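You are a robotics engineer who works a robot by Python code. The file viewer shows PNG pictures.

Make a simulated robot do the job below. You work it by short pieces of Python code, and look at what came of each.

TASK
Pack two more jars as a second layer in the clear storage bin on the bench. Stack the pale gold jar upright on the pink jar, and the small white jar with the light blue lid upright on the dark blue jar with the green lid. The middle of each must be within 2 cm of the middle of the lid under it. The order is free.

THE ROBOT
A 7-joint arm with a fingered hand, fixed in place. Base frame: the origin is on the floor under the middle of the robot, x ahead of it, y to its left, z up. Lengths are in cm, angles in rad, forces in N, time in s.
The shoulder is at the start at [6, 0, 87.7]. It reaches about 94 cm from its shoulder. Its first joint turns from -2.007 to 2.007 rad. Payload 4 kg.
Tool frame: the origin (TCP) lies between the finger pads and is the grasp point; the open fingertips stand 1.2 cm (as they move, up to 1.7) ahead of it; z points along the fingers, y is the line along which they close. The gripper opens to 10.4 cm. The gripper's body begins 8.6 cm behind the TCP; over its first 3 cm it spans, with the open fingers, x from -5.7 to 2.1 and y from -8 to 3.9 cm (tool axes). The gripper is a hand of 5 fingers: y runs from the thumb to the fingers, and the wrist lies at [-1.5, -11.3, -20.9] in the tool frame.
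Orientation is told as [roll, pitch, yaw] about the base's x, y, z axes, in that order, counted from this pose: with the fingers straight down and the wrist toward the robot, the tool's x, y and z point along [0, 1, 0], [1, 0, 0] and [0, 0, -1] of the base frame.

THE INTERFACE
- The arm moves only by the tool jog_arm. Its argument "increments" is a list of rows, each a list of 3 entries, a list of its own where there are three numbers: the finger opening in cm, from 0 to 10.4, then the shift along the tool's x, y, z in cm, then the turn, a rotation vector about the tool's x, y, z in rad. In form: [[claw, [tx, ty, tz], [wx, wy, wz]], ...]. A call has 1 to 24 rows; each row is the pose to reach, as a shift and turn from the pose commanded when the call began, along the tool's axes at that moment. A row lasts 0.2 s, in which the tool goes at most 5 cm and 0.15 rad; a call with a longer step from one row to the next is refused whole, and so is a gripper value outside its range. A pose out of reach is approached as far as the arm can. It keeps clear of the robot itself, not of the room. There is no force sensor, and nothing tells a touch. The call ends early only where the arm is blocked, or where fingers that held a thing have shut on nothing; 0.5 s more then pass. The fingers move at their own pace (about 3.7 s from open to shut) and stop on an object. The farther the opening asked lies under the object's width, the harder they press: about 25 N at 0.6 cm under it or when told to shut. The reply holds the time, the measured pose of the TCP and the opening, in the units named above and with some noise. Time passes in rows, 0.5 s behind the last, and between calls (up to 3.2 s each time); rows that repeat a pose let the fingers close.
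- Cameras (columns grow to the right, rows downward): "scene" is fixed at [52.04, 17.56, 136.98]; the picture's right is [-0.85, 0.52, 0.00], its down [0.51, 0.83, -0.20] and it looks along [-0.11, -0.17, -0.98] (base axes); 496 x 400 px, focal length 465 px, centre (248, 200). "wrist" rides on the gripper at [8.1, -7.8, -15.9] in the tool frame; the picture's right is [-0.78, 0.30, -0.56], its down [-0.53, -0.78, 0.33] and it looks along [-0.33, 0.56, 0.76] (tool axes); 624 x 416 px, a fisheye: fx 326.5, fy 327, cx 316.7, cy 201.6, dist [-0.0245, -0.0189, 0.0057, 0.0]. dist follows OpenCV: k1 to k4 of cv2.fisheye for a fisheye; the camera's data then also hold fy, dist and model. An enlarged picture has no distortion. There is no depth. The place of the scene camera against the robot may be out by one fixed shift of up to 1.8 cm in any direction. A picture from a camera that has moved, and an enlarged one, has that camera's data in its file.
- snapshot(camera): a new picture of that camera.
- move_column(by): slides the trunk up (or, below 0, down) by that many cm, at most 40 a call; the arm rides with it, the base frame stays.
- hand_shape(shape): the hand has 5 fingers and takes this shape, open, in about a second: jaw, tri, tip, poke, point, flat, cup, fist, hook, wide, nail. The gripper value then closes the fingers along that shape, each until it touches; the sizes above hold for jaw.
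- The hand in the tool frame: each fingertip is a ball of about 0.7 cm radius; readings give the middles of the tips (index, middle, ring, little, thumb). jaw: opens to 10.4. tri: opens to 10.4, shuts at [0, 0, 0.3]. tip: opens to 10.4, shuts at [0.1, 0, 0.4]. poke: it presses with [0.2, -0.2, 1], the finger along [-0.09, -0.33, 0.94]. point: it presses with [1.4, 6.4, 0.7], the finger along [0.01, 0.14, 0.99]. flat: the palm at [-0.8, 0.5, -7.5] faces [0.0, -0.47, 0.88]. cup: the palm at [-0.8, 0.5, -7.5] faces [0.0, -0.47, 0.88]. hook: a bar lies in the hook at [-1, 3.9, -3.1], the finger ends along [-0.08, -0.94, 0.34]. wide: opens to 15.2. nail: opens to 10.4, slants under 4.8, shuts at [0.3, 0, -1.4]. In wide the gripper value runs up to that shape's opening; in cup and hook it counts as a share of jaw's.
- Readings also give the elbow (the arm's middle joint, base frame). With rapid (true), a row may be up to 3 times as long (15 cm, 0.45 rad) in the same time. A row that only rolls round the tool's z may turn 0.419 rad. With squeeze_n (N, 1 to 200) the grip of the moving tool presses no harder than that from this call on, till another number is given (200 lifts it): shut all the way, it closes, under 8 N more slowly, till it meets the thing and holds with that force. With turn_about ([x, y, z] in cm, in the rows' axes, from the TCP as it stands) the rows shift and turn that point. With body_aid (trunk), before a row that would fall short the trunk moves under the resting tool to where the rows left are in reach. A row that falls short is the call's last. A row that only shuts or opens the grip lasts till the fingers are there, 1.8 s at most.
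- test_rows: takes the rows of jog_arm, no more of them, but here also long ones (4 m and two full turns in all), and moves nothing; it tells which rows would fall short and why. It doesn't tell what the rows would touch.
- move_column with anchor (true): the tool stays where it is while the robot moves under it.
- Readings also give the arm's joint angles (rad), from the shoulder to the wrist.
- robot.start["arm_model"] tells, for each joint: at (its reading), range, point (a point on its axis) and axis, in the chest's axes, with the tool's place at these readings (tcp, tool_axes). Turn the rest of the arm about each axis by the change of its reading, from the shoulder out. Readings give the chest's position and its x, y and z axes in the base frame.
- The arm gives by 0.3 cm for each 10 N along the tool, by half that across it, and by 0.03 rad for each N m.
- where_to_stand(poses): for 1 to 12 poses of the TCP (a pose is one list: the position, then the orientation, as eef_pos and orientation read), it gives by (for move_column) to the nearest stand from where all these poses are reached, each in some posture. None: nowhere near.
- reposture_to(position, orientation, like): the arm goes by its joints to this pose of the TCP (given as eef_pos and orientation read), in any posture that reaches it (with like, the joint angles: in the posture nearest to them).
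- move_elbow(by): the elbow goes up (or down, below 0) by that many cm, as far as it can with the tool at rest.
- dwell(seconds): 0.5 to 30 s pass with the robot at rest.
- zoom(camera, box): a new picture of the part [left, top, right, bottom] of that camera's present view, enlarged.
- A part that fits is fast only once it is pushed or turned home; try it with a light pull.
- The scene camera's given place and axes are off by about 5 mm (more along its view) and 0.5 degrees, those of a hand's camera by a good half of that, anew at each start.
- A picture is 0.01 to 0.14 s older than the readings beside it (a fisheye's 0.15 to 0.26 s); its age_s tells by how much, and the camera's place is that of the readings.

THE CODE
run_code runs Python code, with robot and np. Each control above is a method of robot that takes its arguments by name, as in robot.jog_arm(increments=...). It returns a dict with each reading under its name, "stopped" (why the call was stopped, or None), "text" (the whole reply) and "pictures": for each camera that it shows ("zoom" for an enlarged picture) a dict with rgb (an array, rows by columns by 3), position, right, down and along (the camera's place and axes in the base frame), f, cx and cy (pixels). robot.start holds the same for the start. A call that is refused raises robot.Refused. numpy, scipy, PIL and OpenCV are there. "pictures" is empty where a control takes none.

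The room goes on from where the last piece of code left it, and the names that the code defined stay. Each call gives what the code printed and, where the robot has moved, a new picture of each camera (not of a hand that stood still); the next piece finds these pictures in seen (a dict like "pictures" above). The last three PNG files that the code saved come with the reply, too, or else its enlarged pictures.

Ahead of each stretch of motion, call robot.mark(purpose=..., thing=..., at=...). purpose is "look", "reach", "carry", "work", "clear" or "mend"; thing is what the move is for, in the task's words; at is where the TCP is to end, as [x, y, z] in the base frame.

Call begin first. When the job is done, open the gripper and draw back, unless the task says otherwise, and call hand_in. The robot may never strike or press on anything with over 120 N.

Request:
begin()

```text
The code runs in /workdir/runs/start0.
t: 0.0
eef_pos: [34.03, 32.62, 76.47]
orientation: [-0.002, -0.002, -0.002]
opening: 10.35
shape: jaw
fingertips: [[0.63, 5.78, 0.31], [-1.08, 5.86, 0.43], [-2.82, 5.95, -0.01], [-4.33, 5.68, -1.84], [-0.03, -6.01, 0.19]]
joint angles: [-0.691, 0.304, 0.438, 2.047, 2.068, -0.81, -1.274]
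elbow: [13.86, 6.77, 121.09]
trunk travel left (down, up): [-45.7, 53.3]
chest position: [0.06, 0.17, 87.72]
chest axes: [[1.0, 0.0, -0.0007], [0.0, 1.0, -0.0015], [0.0007, 0.0015, 1.0]]
at 0 s; pictures: scene, wrist
```

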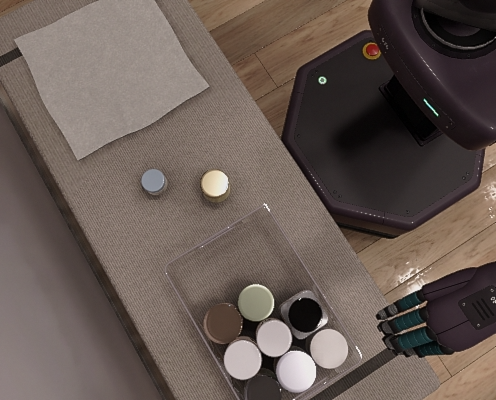

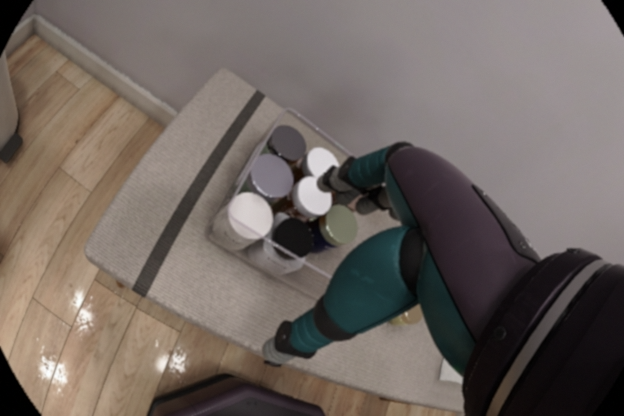

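```python
from PIL import Image
import json
print({k:v for k,v in robot.start.items() if k not in ('pictures','text')})
for k,p in robot.start['pictures'].items():
    print(k,{a:b for a,b in p.items() if a!='rgb'})
z1=robot.zoom(camera='scene',box=[180,250,380,400])
z2=robot.zoom(camera='scene',box=[125,140,245,230])
z3=robot.zoom(camera='wrist',box=[190,100,390,300])
for i,z in enumerate([z1,z2,z3]):
    p=z['pictures']['zoom']
    print(p['rgb'].shape,{a:b for a,b in p.items() if a!='rgb'})
    Image.fromarray(p['rgb']).save(f'z{i}.png')
```

```text
{'stopped': None, 't': 0.0, 'eef_pos': [34.03, 32.62, 76.47], 'orientation': [-0.002, -0.002, -0.002], 'opening': 10.35, 'shape': 'jaw', 'fingertips': [[0.63, 5.78, 0.31], [-1.08, 5.86, 0.43], [-2.82, 5.95, -0.01], [-4.33, 5.68, -1.84], [-0.03, -6.01, 0.19]], 'joint angles': [-0.691, 0.304, 0.438, 2.047, 2.068, -0.81, -1.274], 'elbow': [13.86, 6.77, 121.09], 'trunk travel left (down, up)': [-45.7, 53.3], 'chest position': [0.06, 0.17, 87.72], 'chest axes': [[1.0, 0.0, -0.0007], [0.0, 1.0, -0.0015], [0.0007, 0.0015, 1.0]], 'arm_model': {'at': [-0.6908, 0.30351, 0.43755, 2.04692, 2.06839, -0.80896, -1.27426], 'range': [[-1.95477, 1.95477], [-0.31416, 2.70526], [-2.56563, 2.56563], [0.03491, 2.6529], [-2.86234, 2.86234], [-2.00713, 2.00713], [-3.00197, 3.00197]], 'point': [[5.95, -0.12, -9.98], [5.94, -0.13, 0.02], [8.35, 1.85, 10.04], [13.98, 6.48, 33.43], [16.75, 14.25, 25.85], [22.63, 30.75, 9.74], [26.84, 30.77, 4.15]], 'axis': [[0.0007, 0.0015, -1.0], [-0.6372, 0.7707, 0.0007], [0.2298, 0.189, 0.9547], [-0.8889, 0.4403, 0.1267], [0.247, 0.6935, -0.6768], [0.7633, 0.291, 0.5767], [0.6024, 0.0018, -0.7982]], 'slides': [False, False, False, False, False, False, False], 'tcp': [33.99, 32.3, -11.17], 'tool_axes': [[-0.0001,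 1.0, 0.0021], [1.0, 0.0001, 0.0007], [0.0007, 0.0021, -1.0]]}}
scene {'position': array([ 52.04,  17.56, 136.98]), 'right': array([-0.8521,  0.5233,  0.    ]), 'down': array([ 0.5125,  0.8346, -0.2019]), 'along': array([-0.1056, -0.172 , -0.9794]), 'f': 465.0, 'cx': 248.0, 'cy': 200.0, 'age_s': 0.1}
wrist {'position': array([26.35, 40.71, 92.43]), 'right': array([ 0.2963, -0.7755,  0.5575]), 'down': array([-0.777 , -0.5351, -0.3315]), 'along': array([ 0.5555, -0.3349, -0.7612]), 'f': 326.5, 'cx': 316.7, 'cy': 201.6, 'fy': 327.0, 'dist': array([-0.0245, -0.0189,  0.0057,  0.    ]), 'model': 'fisheye', 'age_s': 0.189}
(400, 496, 3) {'position': array([ 52.04,  17.56, 136.98]), 'right': array([-0.8521,  0.5233,  0.    ]), 'down': array([ 0.5125,  0.8346, -0.2019]), 'along': array([-0.1056, -0.172 , -0.9794]), 'f': 1153.3, 'cx': 168.6, 'cy': -96.0, 'age_s': 0.1}
(400, 496, 3) {'position': array([ 52.04,  17.56, 136.98]), 'right': array([-0.8521,  0.5233,  0.    ]), 'down': array([ 0.5125,  0.8346, -0.2019]), 'along': array([-0.1056, -0.172 , -0.9794]), 'f': 1922.1, 'cx': 508.4, 'cy': 262.0, 'age_s': 0.1}
(624, 624, 3) {'position': array([26.35, 40.71, 92.43]), 'right': array([ 0.2963, -0.7755,  0.5575]), 'down': array([-0.777 , -0.5351, -0.3315]), 'along': array([ 0.5555, -0.3349, -0.7612]), 'f': 927.4, 'cx': 399.9, 'cy': 317.2, 'age_s': 0.189}
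at 0 s; pictures: z0.png, z1.png, z2.png
```

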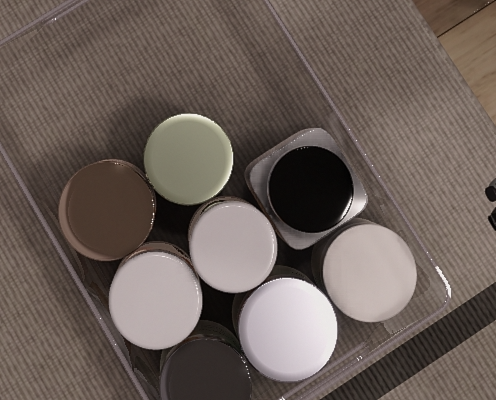

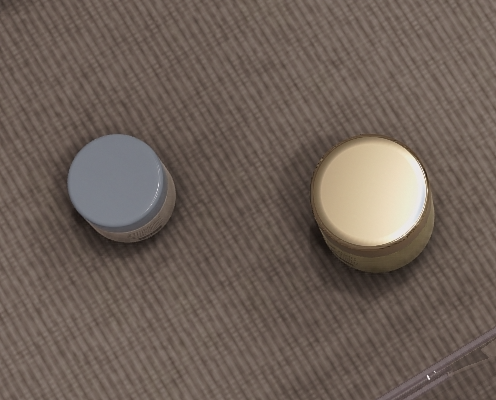

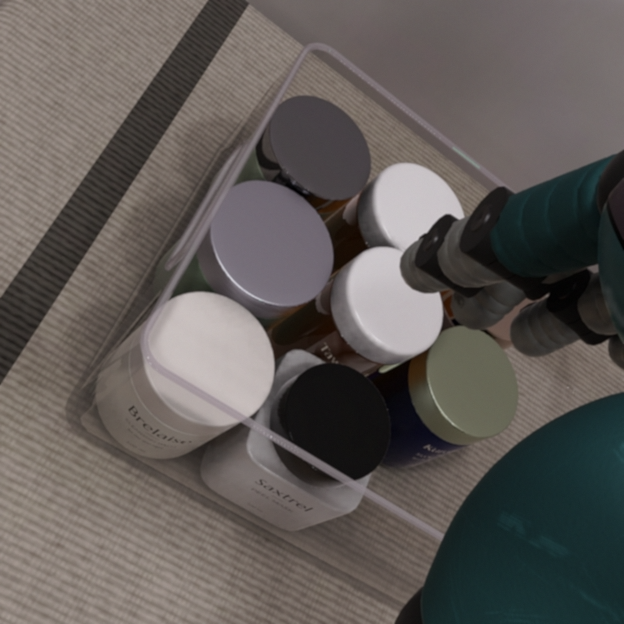

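```python
def Z(cam,box,name,scale=1):
    p=robot.zoom(camera=cam,box=box)['pictures']['zoom']
    im=Image.fromarray(p['rgb'])
    if scale!=1: im=im.resize((im.width*scale,im.height*scale),Image.LANCZOS)
    im.save(name+'.png'); return p
sA=Z('scene',[190,275,290,356],'sA',2)
wA=Z('wrist',[310,170,400,260],'wA')
wB=Z('wrist',[365,265,455,355],'wB')
```

```text
at 0 s; pictures: sA.png, wA.png, wB.png
```

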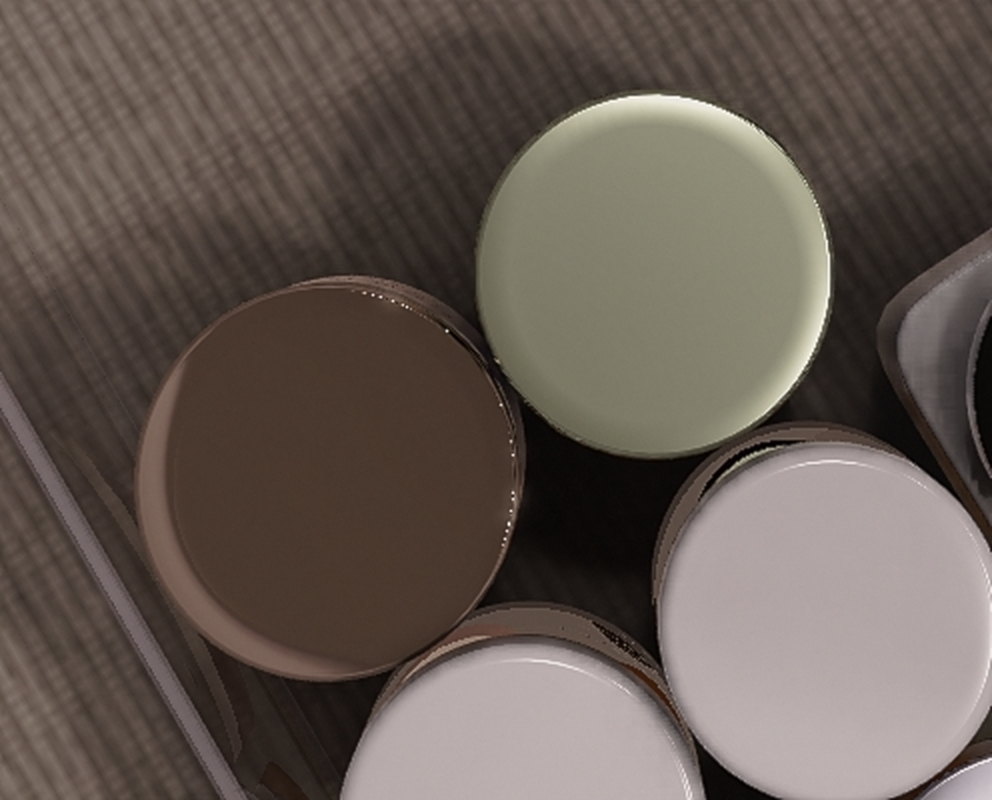

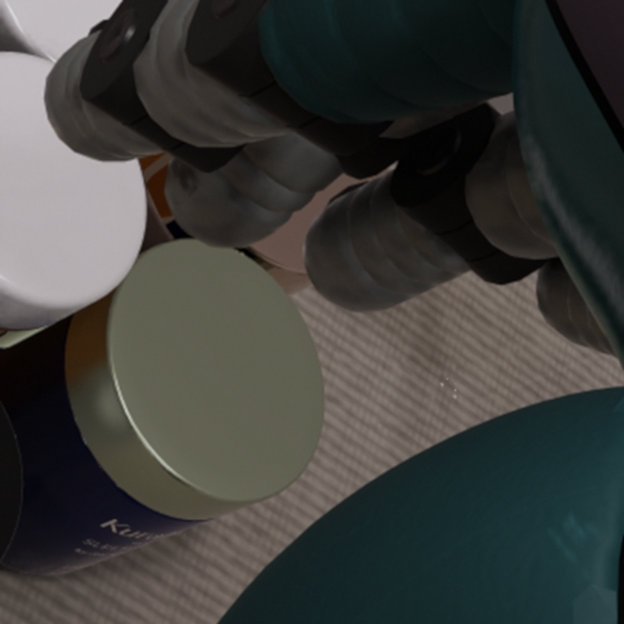

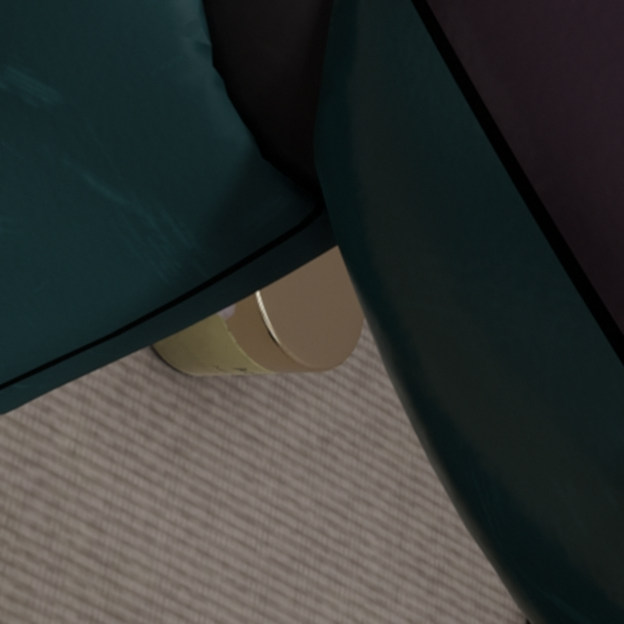

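```python
import cv2
from scipy.spatial.transform import Rotation as Rot
from scipy.optimize import least_squares
def ray(p,u,v):
    if p.get('model')=='fisheye':
        K=np.array([[p['f'],0,p['cx']],[0,p['fy'],p['cy']],[0,0,1]])
        x,y=cv2.fisheye.undistortPoints(np.array([[[u,v]]],float),K,np.array(p['dist']))[0,0]
    else:
        x=(u-p['cx'])/p['f']; y=(v-p['cy'])/p['f']
    d=p['right']*x+p['down']*y+p['along']
    return np.array(p['position'],float),d/np.linalg.norm(d)
def proj(p,P):
    P=np.atleast_2d(P)-p['position']
    c=np.stack([P@p['right'],P@p['down'],P@p['along']],1)
    if p.get('model')=='fisheye':
        r=np.hypot(c[:,0],c[:,1]); th=np.arctan2(r,c[:,2]); k=p['dist']
        td=th*(1+k[0]*th**2+k[1]*th**4+k[2]*th**6+k[3]*th**8)
        return np.stack([p['cx']+p['f']*td*c[:,0]/r,p['cy']+p['fy']*td*c[:,1]/r],1)
    return np.stack([p['cx']+p['f']*c[:,0]/c[:,2],p['cy']+p['f']*c[:,1]/c[:,2]],1)
def tri(*rs):
    A=np.zeros((3,3));b=np.zeros(3)
    for o,d in rs:
        M=np.eye(3)-np.outer(d,d);A+=M;b+=M@o
    X=np.linalg.solve(A,b)
    return X.round(2),[round(float(np.linalg.norm(np.cross(X-o,d))),2) for o,d in rs]
def atz(r,z):
    o,d=r; return o+d*(z-o[2])/d[2]
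S0=robot.start['pictures']['scene'];W0=robot.start['pictures']['wrist']
s1=z1['pictures']['zoom'];s2=z2['pictures']['zoom'];w1=z3['pictures']['zoom']
for n,a,b in [('green',(188,159),(471,382)),('black',(311,189),(339,420)),('cream',(370,272),(210,358)),('silver',(288,329),(271,243)),('white mid',(233,247),(393,302)),('white far',(155,300),(417,209)),('dark',(206,381),(320,147)),('rim corner',(449,295),(148,357))]:
    print(n,tri(ray(s1,*a),ray(w1,*b)))
print('gold',tri(ray(s2,370,190),ray(wB,309,297)))
sB=Z('scene',[330,310,450,400],'sB',2)
wC=Z('wrist',[70,190,210,330],'wC')
sC=Z('scene',[150,180,300,300],'sC',2)
```

```text
green (array([51.7 , 19.46, 56.29]), [0.28, 0.28])
black (array([45.65, 25.57, 56.24]), [0.33, 0.33])
cream (array([45.13, 32.25, 55.8 ]), [0.3, 0.3])
silver (array([51.79, 32.31, 56.37]), [0.26, 0.26])
white mid (array([52.13, 25.82, 57.6 ]), [0.26, 0.26])
white far (array([58.38, 26.17, 57.14]), [0.41, 0.41])
dark (array([58.16, 32.28, 56.76]), [0.4, 0.4])
rim corner (array([41.88, 35.33, 59.59]), [0.2, 0.2])
gold (array([46.7 , -3.12, 53.17]), [0.16, 0.16])
at 0 s; pictures: sB.png, wC.png, sC.png
```

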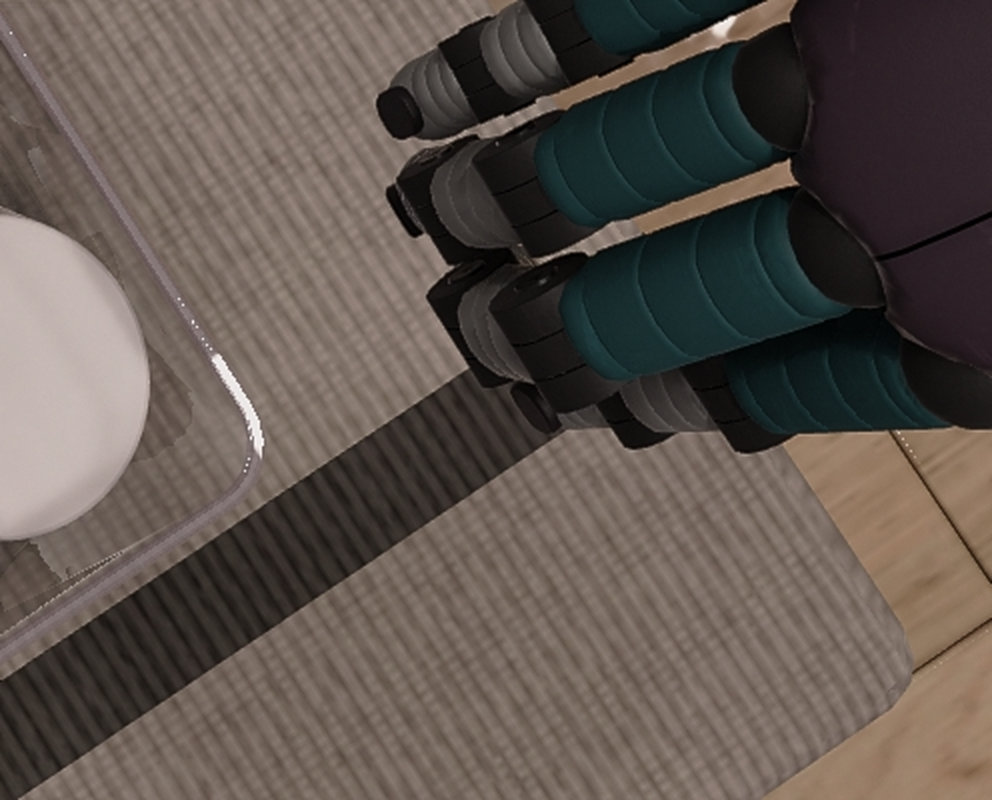

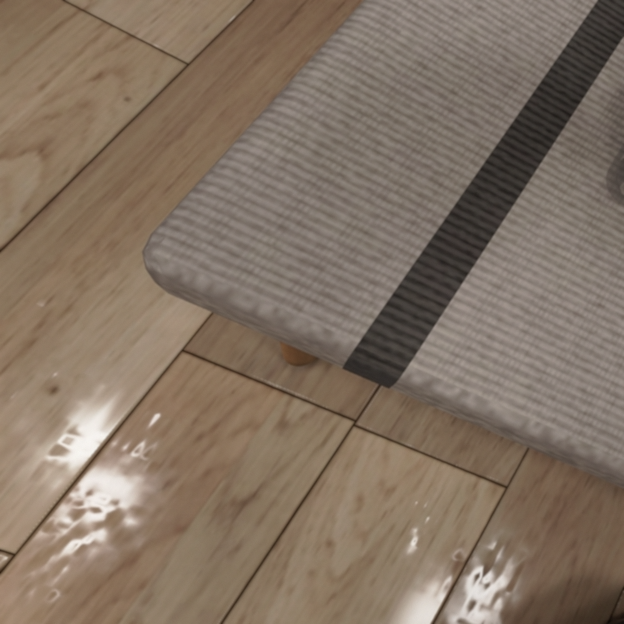

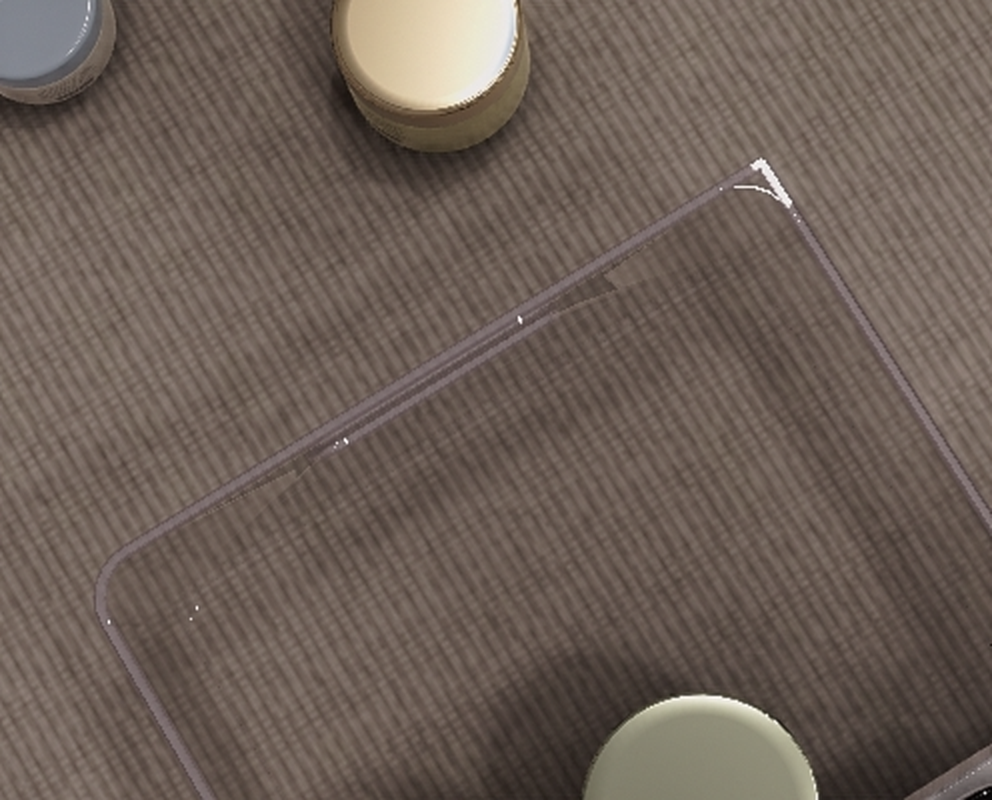

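```python
print('bench corner',tri(ray(sB,908/2,675/2),ray(wC,150,255)))
print('stripe', atz(ray(sB,0,680/2),46),atz(ray(sB,20,800/2),46),atz(ray(sB,235,370/2),46),atz(ray(sB,280,435/2),46))
for z in (44,46,48):
    print(z,[atz(ray(wC,*q),z).round(1) for q in [(360,345),(402,365),(597,0),(623,42)]])
print('rim',[atz(ray(sC,u/2,v/2),59.6).round(1) for u,v in [(760,160),(88,578),(205,798),(990,527)]])
def circ(p,u0,v0,r,z):
    c=atz(ray(p,u0,v0),z); a=atz(ray(p,u0-r,v0),z); b=atz(ray(p,u0+r,v0),z)
    return c.round(2),round(np.linalg.norm(a-b),2)
print('gold',circ(s2,370,191,59,53))
print('blue',circ(s2,116,181,48,51))
print('green',circ(sA,655/2,275/2,177/2,56.3))
for z in (52,54,56): print('pink',circ(sA,328/2,482/2,191/2,z))
R0=np.array([[0,1,0],[1,0,0],[0,0,-1.]]).T
def Rm(o): return Rot.from_euler('xyz',o).as_matrix()@R0
tips=np.array(robot.start['eef_pos'])+np.array(robot.start['fingertips'])@Rm(robot.start['orientation']).T
print(tips, proj(sB,tips)*2, proj(w1,tips),proj(wA,tips))
```

```text
bench corner (array([31.08, 48.91, 49.05]), [0.18, 0.18])
stripe [47.62713156 39.29162396 46.        ] [48.26175706 41.85081917 46.        ] [34.87369836 39.34094859 46.        ] [33.94923005 41.56065336 46.        ]
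44 [array([31.8, 41.1, 44. ]), array([31.8, 39.1, 44. ]), array([53.9, 41.3, 44. ]), array([52.4, 38.7, 44. ])]
46 [array([31.6, 41.1, 46. ]), array([31.5, 39.1, 46. ]), array([52.7, 41.2, 46. ]), array([51.3, 38.8, 46. ])]
48 [array([31.4, 41.1, 48. ]), array([31.3, 39.2, 48. ]), array([51.6, 41.2, 48. ]), array([50.2, 38.9, 48. ])]
rim [array([41.6,  6. , 59.6]), array([61.5,  6.3, 59.6]), array([61.7, 12.4, 59.6]), array([41.6, 17. , 59.6])]
gold (array([46.58, -3.22, 53.  ]), np.float64(5.3))
blue (array([ 56.18, -10.25,  51.  ]), np.float64(4.42))
green (array([51.48, 19.27, 56.3 ]), np.float64(6.07))
pink (array([58.35, 19.37, 52.  ]), np.float64(6.84))
pink (array([58.2 , 19.33, 54.  ]), np.float64(6.68))
pink (array([58.05, 19.29, 56.  ]), np.float64(6.52))
[[39.81185815 33.23781627 76.17030124]
 [39.88867052 31.52742264 76.05388171]
 [39.97430498 29.78813137 76.49753994]
 [39.69762736 28.28234474 78.33001261]
 [28.02034316 32.60163933 76.26804077]] [[ 553.35202229  408.91853664]
 [ 481.87793526  310.69897197]
 [ 420.0377474   215.02930918]
 [ 411.79633936  123.83782068]
 [1155.85622844  -44.48772766]] [[429.70990575 272.75722837]
 [480.44555518 310.07135543]
 [543.82972971 338.63660516]
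 [638.16922408 356.81911749]
 [270.35962178 805.65797344]] [[ 115.16539215  112.99416501]
 [ 234.92537723  201.07304741]
 [ 384.54182802  268.5004662 ]
 [ 607.22738671  311.41974348]
 [-260.97619362 1370.89045682]]
at 0 s; pictures: none, as the robot has not moved
```

```python
print('bench far edge',[atz(ray(S0,*q),47.5).round(1) for q in [(0,86),(100,262),(172,400)]])
print('wall base',[atz(ray(W0,*q),0).round(1) for q in [(100,78),(165,124)]])
for yaw in (0,-0.5,-0.8,-1.2,-1.57,1.57):
    for n,P in [('gold',[46.6,-3.2,51.5]),('blue',[56.2,-10.2,50]),('pink',[58.2,19.3,58]),('green',[51.5,19.3,59])]:
        r=robot.where_to_stand(poses=[P+[0,0,yaw]])
        print(yaw,n,r['text'].replace('\n',' | ')[:200])
```

```text
bench far edge [array([ 73.5, -45.5,  47.5]), array([72.8, -2.6, 47.5]), array([73.4, 26.1, 47.5])]
wall base [array([84.7, 91.6,  0. ]), array([84.7, 60.6,  0. ])]
0 gold by: 0.0
0 blue by: 0.0
0 pink by: 0.0
0 green by: 0.0
-0.5 gold by: 0.0
-0.5 blue by: 0.0
-0.5 pink by: 0.0
-0.5 green by: 0.0
-0.8 gold by: 0.0
-0.8 blue by: 0.0
-0.8 pink by: 0.0
-0.8 green by: 0.0
-1.2 gold by: 0.0
-1.2 blue by: 0.0
-1.2 pink by: 0.0
-1.2 green by: 0.0
-1.57 gold by: 0.0
-1.57 blue by: 0.0
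-1.57 pink by: -10.0
-1.57 green by: 0.0
1.57 gold by: 0.0
1.57 blue by: -10.0
1.57 pink by: 0.0
1.57 green by: 0.0
at 0 s; pictures: scene, wrist
```

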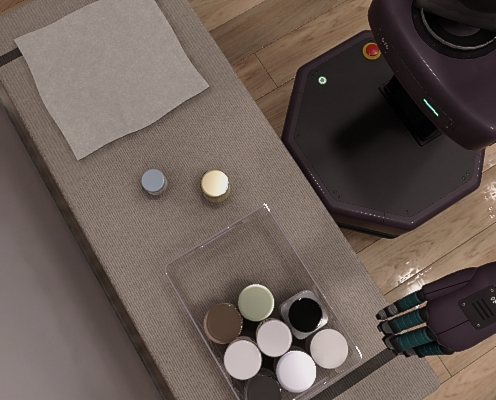

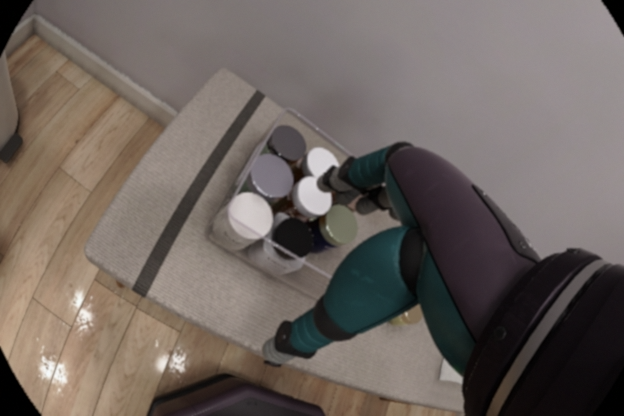

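```python
from scipy.interpolate import CubicSpline, BSpline
cmd={'p':np.array([34.03,32.6,76.48]),'R':Rm([0,0,0]),'g':10.4}
Rs=Rm(robot.start['orientation']);ps=np.array(robot.start['eef_pos'])
camT={k:Rs.T@W0[k] for k in ('right','down','along')};camT['position']=Rs.T@(W0['position']-ps)
def wcam(p,o):
    R=Rm(o);c=dict(W0)
    for k in ('right','down','along'):c[k]=R@camT[k]
    c['position']=np.array(p)+R@camT['position'];return c
def plan(pts,o,g,n,rot=(0,1),gr=(0,1)):
    # smooth B-spline path through control points, eased timing
    P=np.vstack([cmd['p']]+[np.array(q,float) for q in pts]);k=min(2,len(P)-1)
    kn=np.r_[[0]*k,np.linspace(0,1,len(P)-k+1),[1]*k]
    C=BSpline(kn,P,k)(np.linspace(0,1,600))
    L=np.r_[0,np.cumsum(np.linalg.norm(np.diff(C,axis=0),axis=1))]+np.linspace(0,1e-6,600)
    rv=Rot.from_matrix(cmd['R'].T@Rm(o)).as_rotvec()
    rows=[];path=[]
    for i in range(1,n+1):
        t=i/n;s=t*t*(3-2*t)
        q=np.array([np.interp(s*L[-1],L,C[:,j]) for j in range(3)])
        a=np.clip((t-rot[0])/(rot[1]-rot[0]),0,1);a=a*a*(3-2*a)
        b=np.clip((t-gr[0])/(gr[1]-gr[0]),0,1)
        rows.append([float(cmd['g']+(g-cmd['g'])*b),(cmd['R'].T@(q-cmd['p'])).round(3).tolist(),(rv*a).round(4).tolist()]);path.append(q)
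    return rows,np.array(path)
def show(r):
    print({k:r.get(k) for k in ('stopped','t','eef_pos','orientation','opening','fingertips','joint angles','elbow')})
def go(pts,o,g,n,rot=(0,1),gr=(0,1),**kw):
    rows,path=plan(pts,o,g,n,rot,gr)
    r=robot.jog_arm(increments=rows,**kw)
    cmd.update(p=np.array(pts[-1],float),R=Rm(o),g=g)
    show(r);return r
pts=np.array([[58.2,19.3,54],[51.5,19.3,56.3],[46.6,-3.2,53],[56.2,-10.2,51]])
for p,o in [([42,10,71],[0,0,0]),([42,10,71],[0,0,-0.3]),([42,10,71],[0,0,-0.6]),([43.5,5,69],[0,0,0]),([43.5,5,69],[0,0,-0.3]),([43.5,5,69],[0,0,-0.5]),([45.5,0,66],[0,0,0]),([45.5,0,66],[0,0,-0.3]),([45.5,0,66],[0,0,-0.5])]:
    print(p,o,proj(wcam(p,o),pts).round(0).tolist())
def relrows(poses,g=8):
    return [[g,(cmd['R'].T@(np.array(p)-cmd['p'])).tolist(),Rot.from_matrix(cmd['R'].T@Rm(o)).as_rotvec().tolist()] for p,o in poses]
for yw in (-1.1,-1.3):
    print(robot.test_rows(increments=relrows([([45.5,0,66],[0,0,-.3]),([46.6,-3.2,51.5],[0,0,-.5]),([46.6,-3.2,68],[0,0,-.6]),([58.2,19.3,68],[0,0,yw]),([58.2,19.3,57],[0,0,yw])]))['text'])
```

```text
[42, 10, 71] [0, 0, 0] [[217.0, 134.0], [195.0, 165.0], [327.0, 305.0], [372.0, 267.0]]
[42, 10, 71] [0, 0, -0.3] [[174.0, 133.0], [161.0, 175.0], [323.0, 273.0], [356.0, 222.0]]
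[42, 10, 71] [0, 0, -0.6] [[130.0, 146.0], [130.0, 197.0], [312.0, 243.0], [331.0, 182.0]]
[43.5, 5, 69] [0, 0, 0] [[182.0, 110.0], [152.0, 140.0], [300.0, 298.0], [354.0, 258.0]]
[43.5, 5, 69] [0, 0, -0.3] [[133.0, 121.0], [112.0, 165.0], [297.0, 276.0], [338.0, 219.0]]
[43.5, 5, 69] [0, 0, -0.5] [[101.0, 137.0], [90.0, 190.0], [292.0, 261.0], [322.0, 196.0]]
[45.5, 0, 66] [0, 0, 0] [[144.0, 82.0], [104.0, 110.0], [268.0, 292.0], [336.0, 249.0]]
[45.5, 0, 66] [0, 0, -0.3] [[87.0, 106.0], [56.0, 153.0], [267.0, 282.0], [320.0, 217.0]]
[45.5, 0, 66] [0, 0, -0.5] [[52.0, 134.0], [32.0, 193.0], [265.0, 275.0], [305.0, 198.0]]
every row is in reach
fingertips at the last pose, as now bent (base frame): [[61.4, 14.3, 56.7], [59.9, 13.4, 56.6], [58.4, 12.6, 57.0], [57.0, 12.1, 58.9], [55.5, 24.4, 56.8]]
every row is in reach
fingertips at the last pose, as now bent (base frame): [[60.3, 13.7, 56.7], [58.7, 13.2, 56.6], [57.1, 12.7, 57.0], [55.6, 12.5, 58.9], [56.6, 24.8, 56.8]]
at 0 s; pictures: scene, wrist
```

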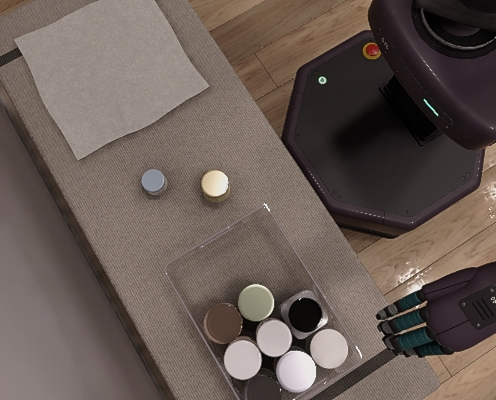

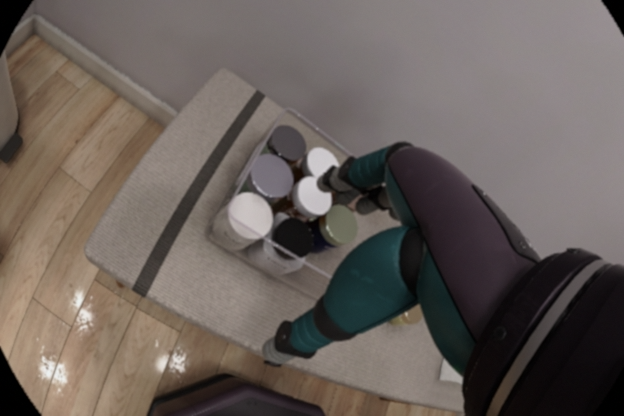

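```python
robot.mark(purpose='reach',thing='pale gold jar',at=[46.6,-3.2,52.0])
r=robot.hand_shape(shape='tri');show(r)
r=go([[44.5,2.5,72],[46.0,-1.5,64.5]],[0,0,-0.25],8.4,15)
```

```text
{'stopped': None, 't': 0.9, 'eef_pos': [34.03, 32.62, 76.51], 'orientation': [-0.002, 0.0, -0.002], 'opening': 10.23, 'fingertips': [[0.72, 5.83, 0.29], [-0.93, 5.89, 0.45], [-2.47, -0.76, -4.93], [-3.52, -0.94, -5.46], [-0.03, -6.01, 0.19]], 'joint angles': [-0.691, 0.304, 0.438, 2.046, 2.07, -0.81, -1.278], 'elbow': [13.86, 6.77, 121.09]}
{'stopped': None, 't': 5.0, 'eef_pos': [46.16, -1.67, 64.58], 'orientation': [0.003, 0.004, -0.245], 'opening': 8.58, 'fingertips': [[0.88, 4.94, 0.33], [-0.9, 4.86, 0.41], [-2.51, -0.77, -5.54], [-3.65, -0.85, -6.08], [-0.05, -5.0, 0.32]], 'joint angles': [0.195, 0.511, 0.195, 2.295, 0.623, -0.361, -0.468], 'elbow': [22.54, -3.38, 118.37]}
at 5 s; pictures: scene, wrist
```

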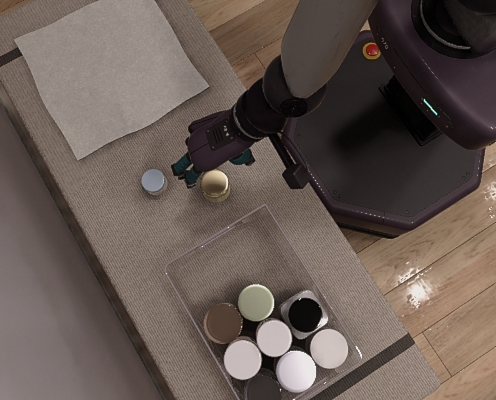

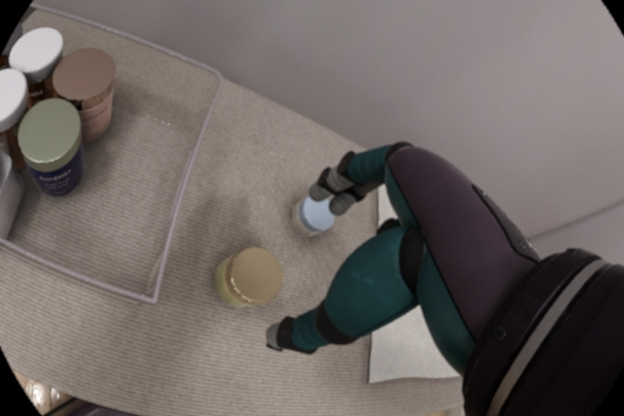

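```python
W1=seen['wrist'];S1=seen['scene'];r1=r
wD=Z('wrist',[0,25,175,200],'wD',2)
wE=Z('wrist',[200,228,300,328],'wE',2)
wF=Z('wrist',[275,178,355,258],'wF',2)
for p in (wD,wE,wF):print({a:b for a,b in p.items() if a!='rgb'})
```

```text
{'position': array([40.5 ,  7.95, 80.49]), 'right': array([ 0.0996, -0.8266,  0.554 ]), 'down': array([-0.8851, -0.328 , -0.3301]), 'along': array([ 0.4546, -0.4574, -0.7643]), 'f': 291.7, 'cx': 625.4, 'cy': 625.4, 'age_s': 0.205}
{'position': array([40.5 ,  7.95, 80.49]), 'right': array([ 0.0996, -0.8266,  0.554 ]), 'down': array([-0.8851, -0.328 , -0.3301]), 'along': array([ 0.4546, -0.4574, -0.7643]), 'f': 1781.5, 'cx': 712.6, 'cy': -144.2, 'age_s': 0.205}
{'position': array([40.5 ,  7.95, 80.49]), 'right': array([ 0.0996, -0.8266,  0.554 ]), 'down': array([-0.8851, -0.328 , -0.3301]), 'along': array([ 0.4546, -0.4574, -0.7643]), 'f': 2327.8, 'cx': 324.3, 'cy': 192.2, 'age_s': 0.205}
at 5 s; pictures: wD.png, wE.png, wF.png
```

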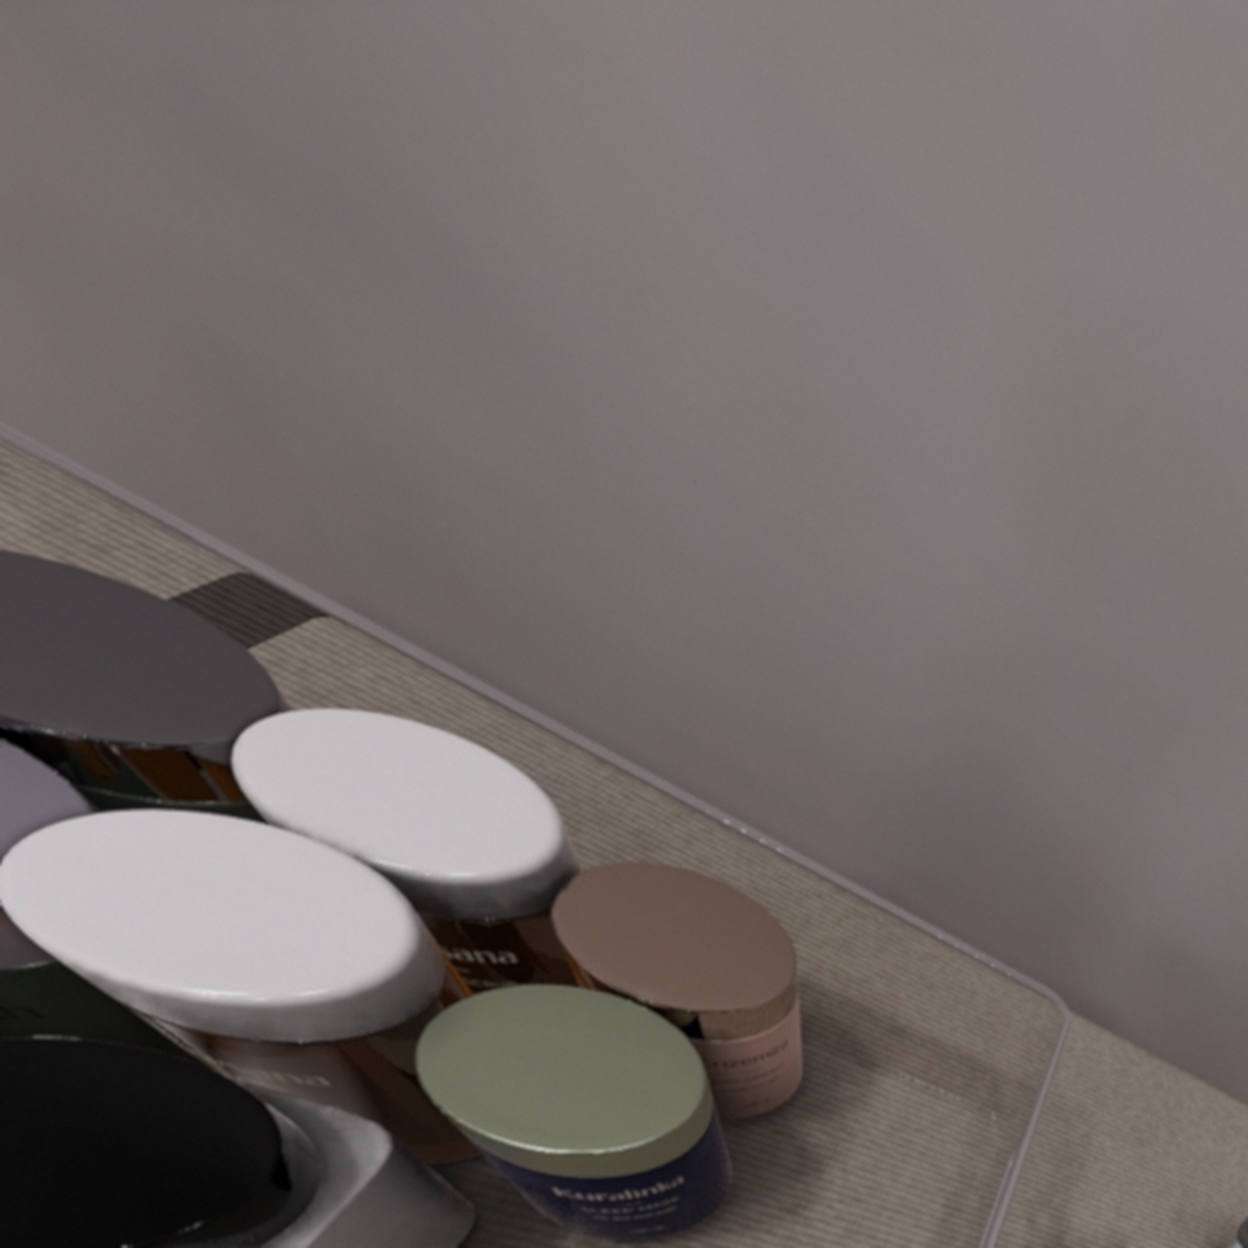

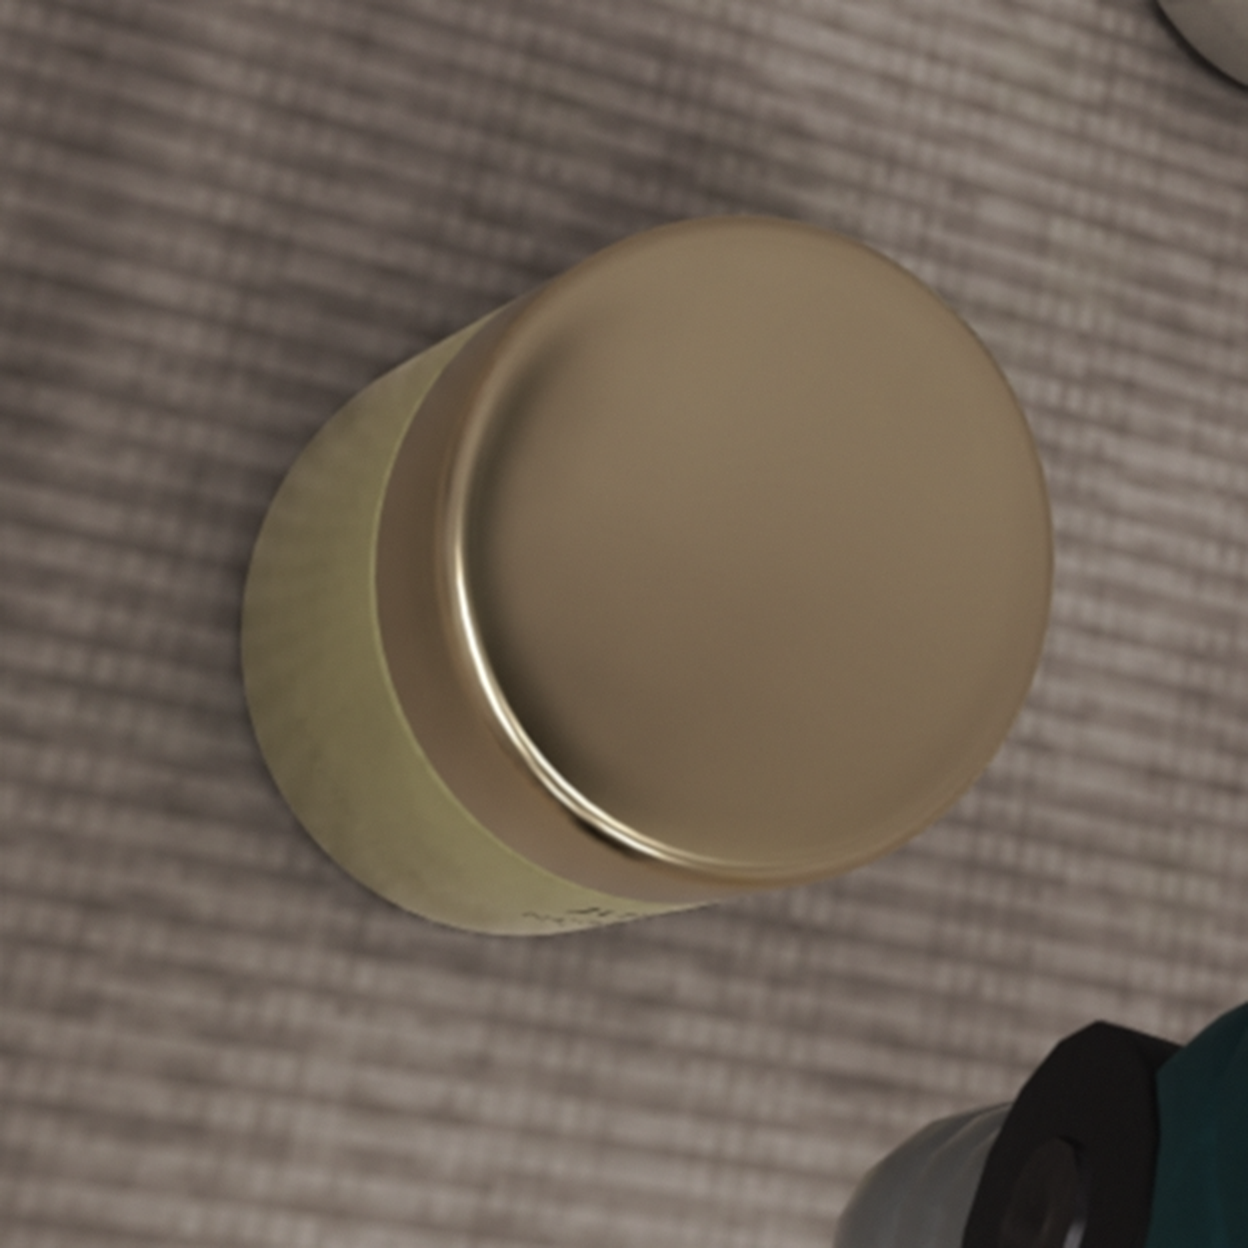

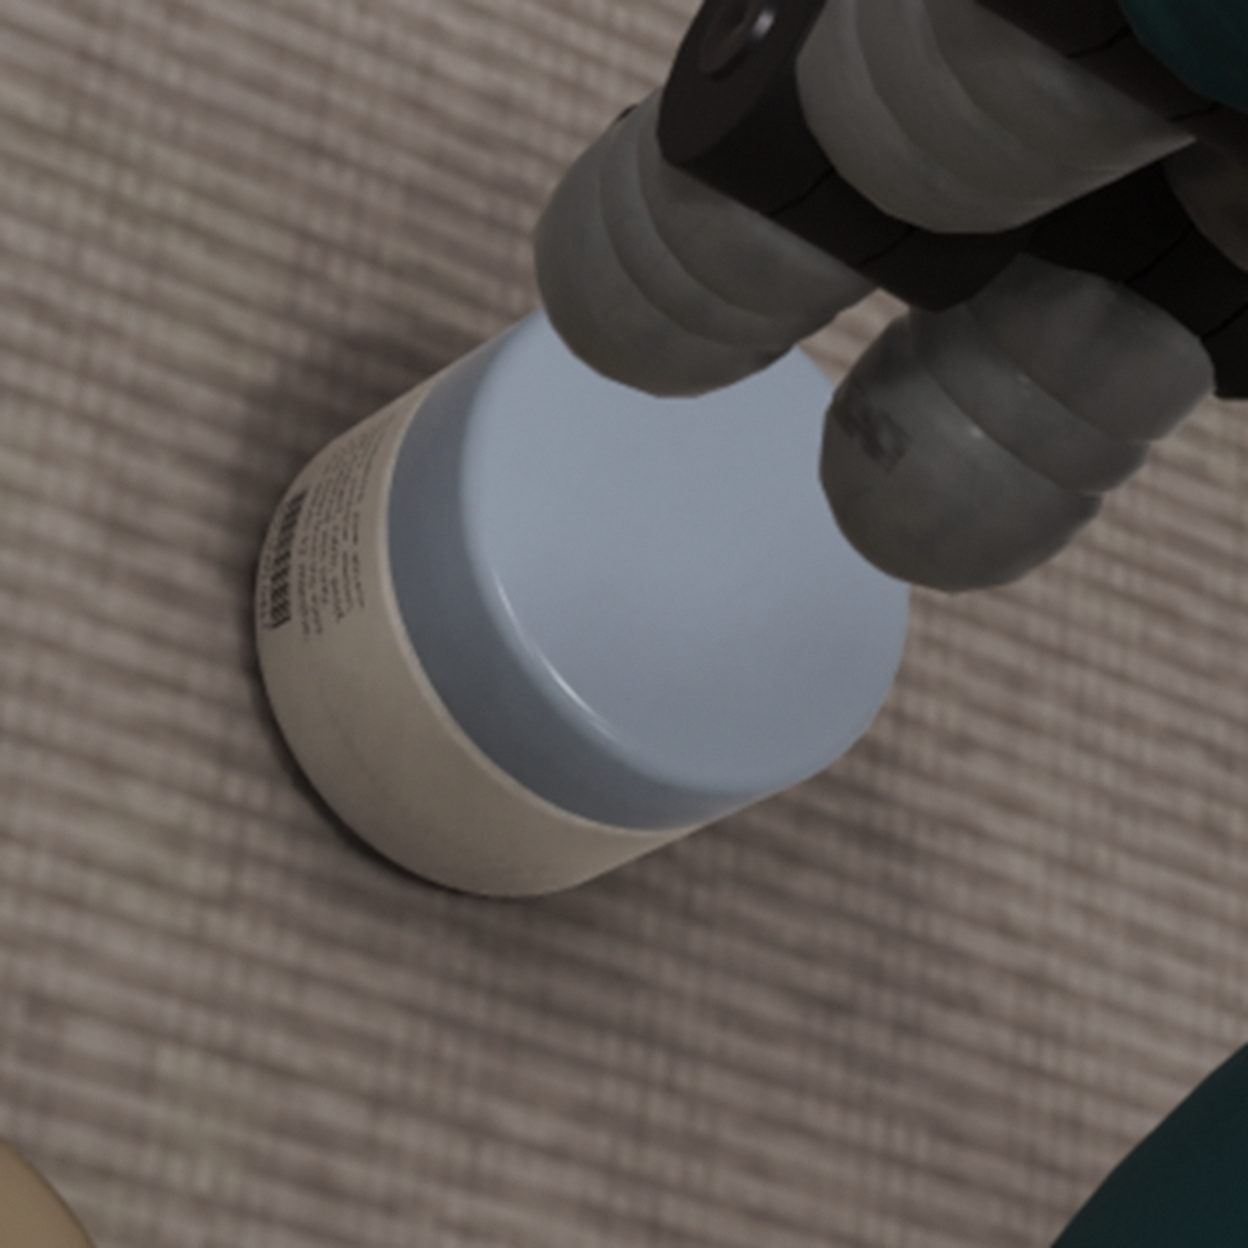

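```python
wG=Z('wrist',[45,42,145,142],'wG',2)
wH=Z('wrist',[10,95,115,200],'wH',2)
sD=Z('scene',[160,130,260,211],'sD',2)
for p in (wG,wH,sD):print({a:b for a,b in p.items() if a in('f','cx','cy')})
```

```text
{'f': 824.5, 'cx': 1114.1, 'cy': 723.5}
{'f': 712.2, 'cx': 1138.0, 'cy': 511.3}
{'f': 2296.4, 'cx': 435.7, 'cy': 345.7}
at 5 s; pictures: wG.png, wH.png, sD.png
```

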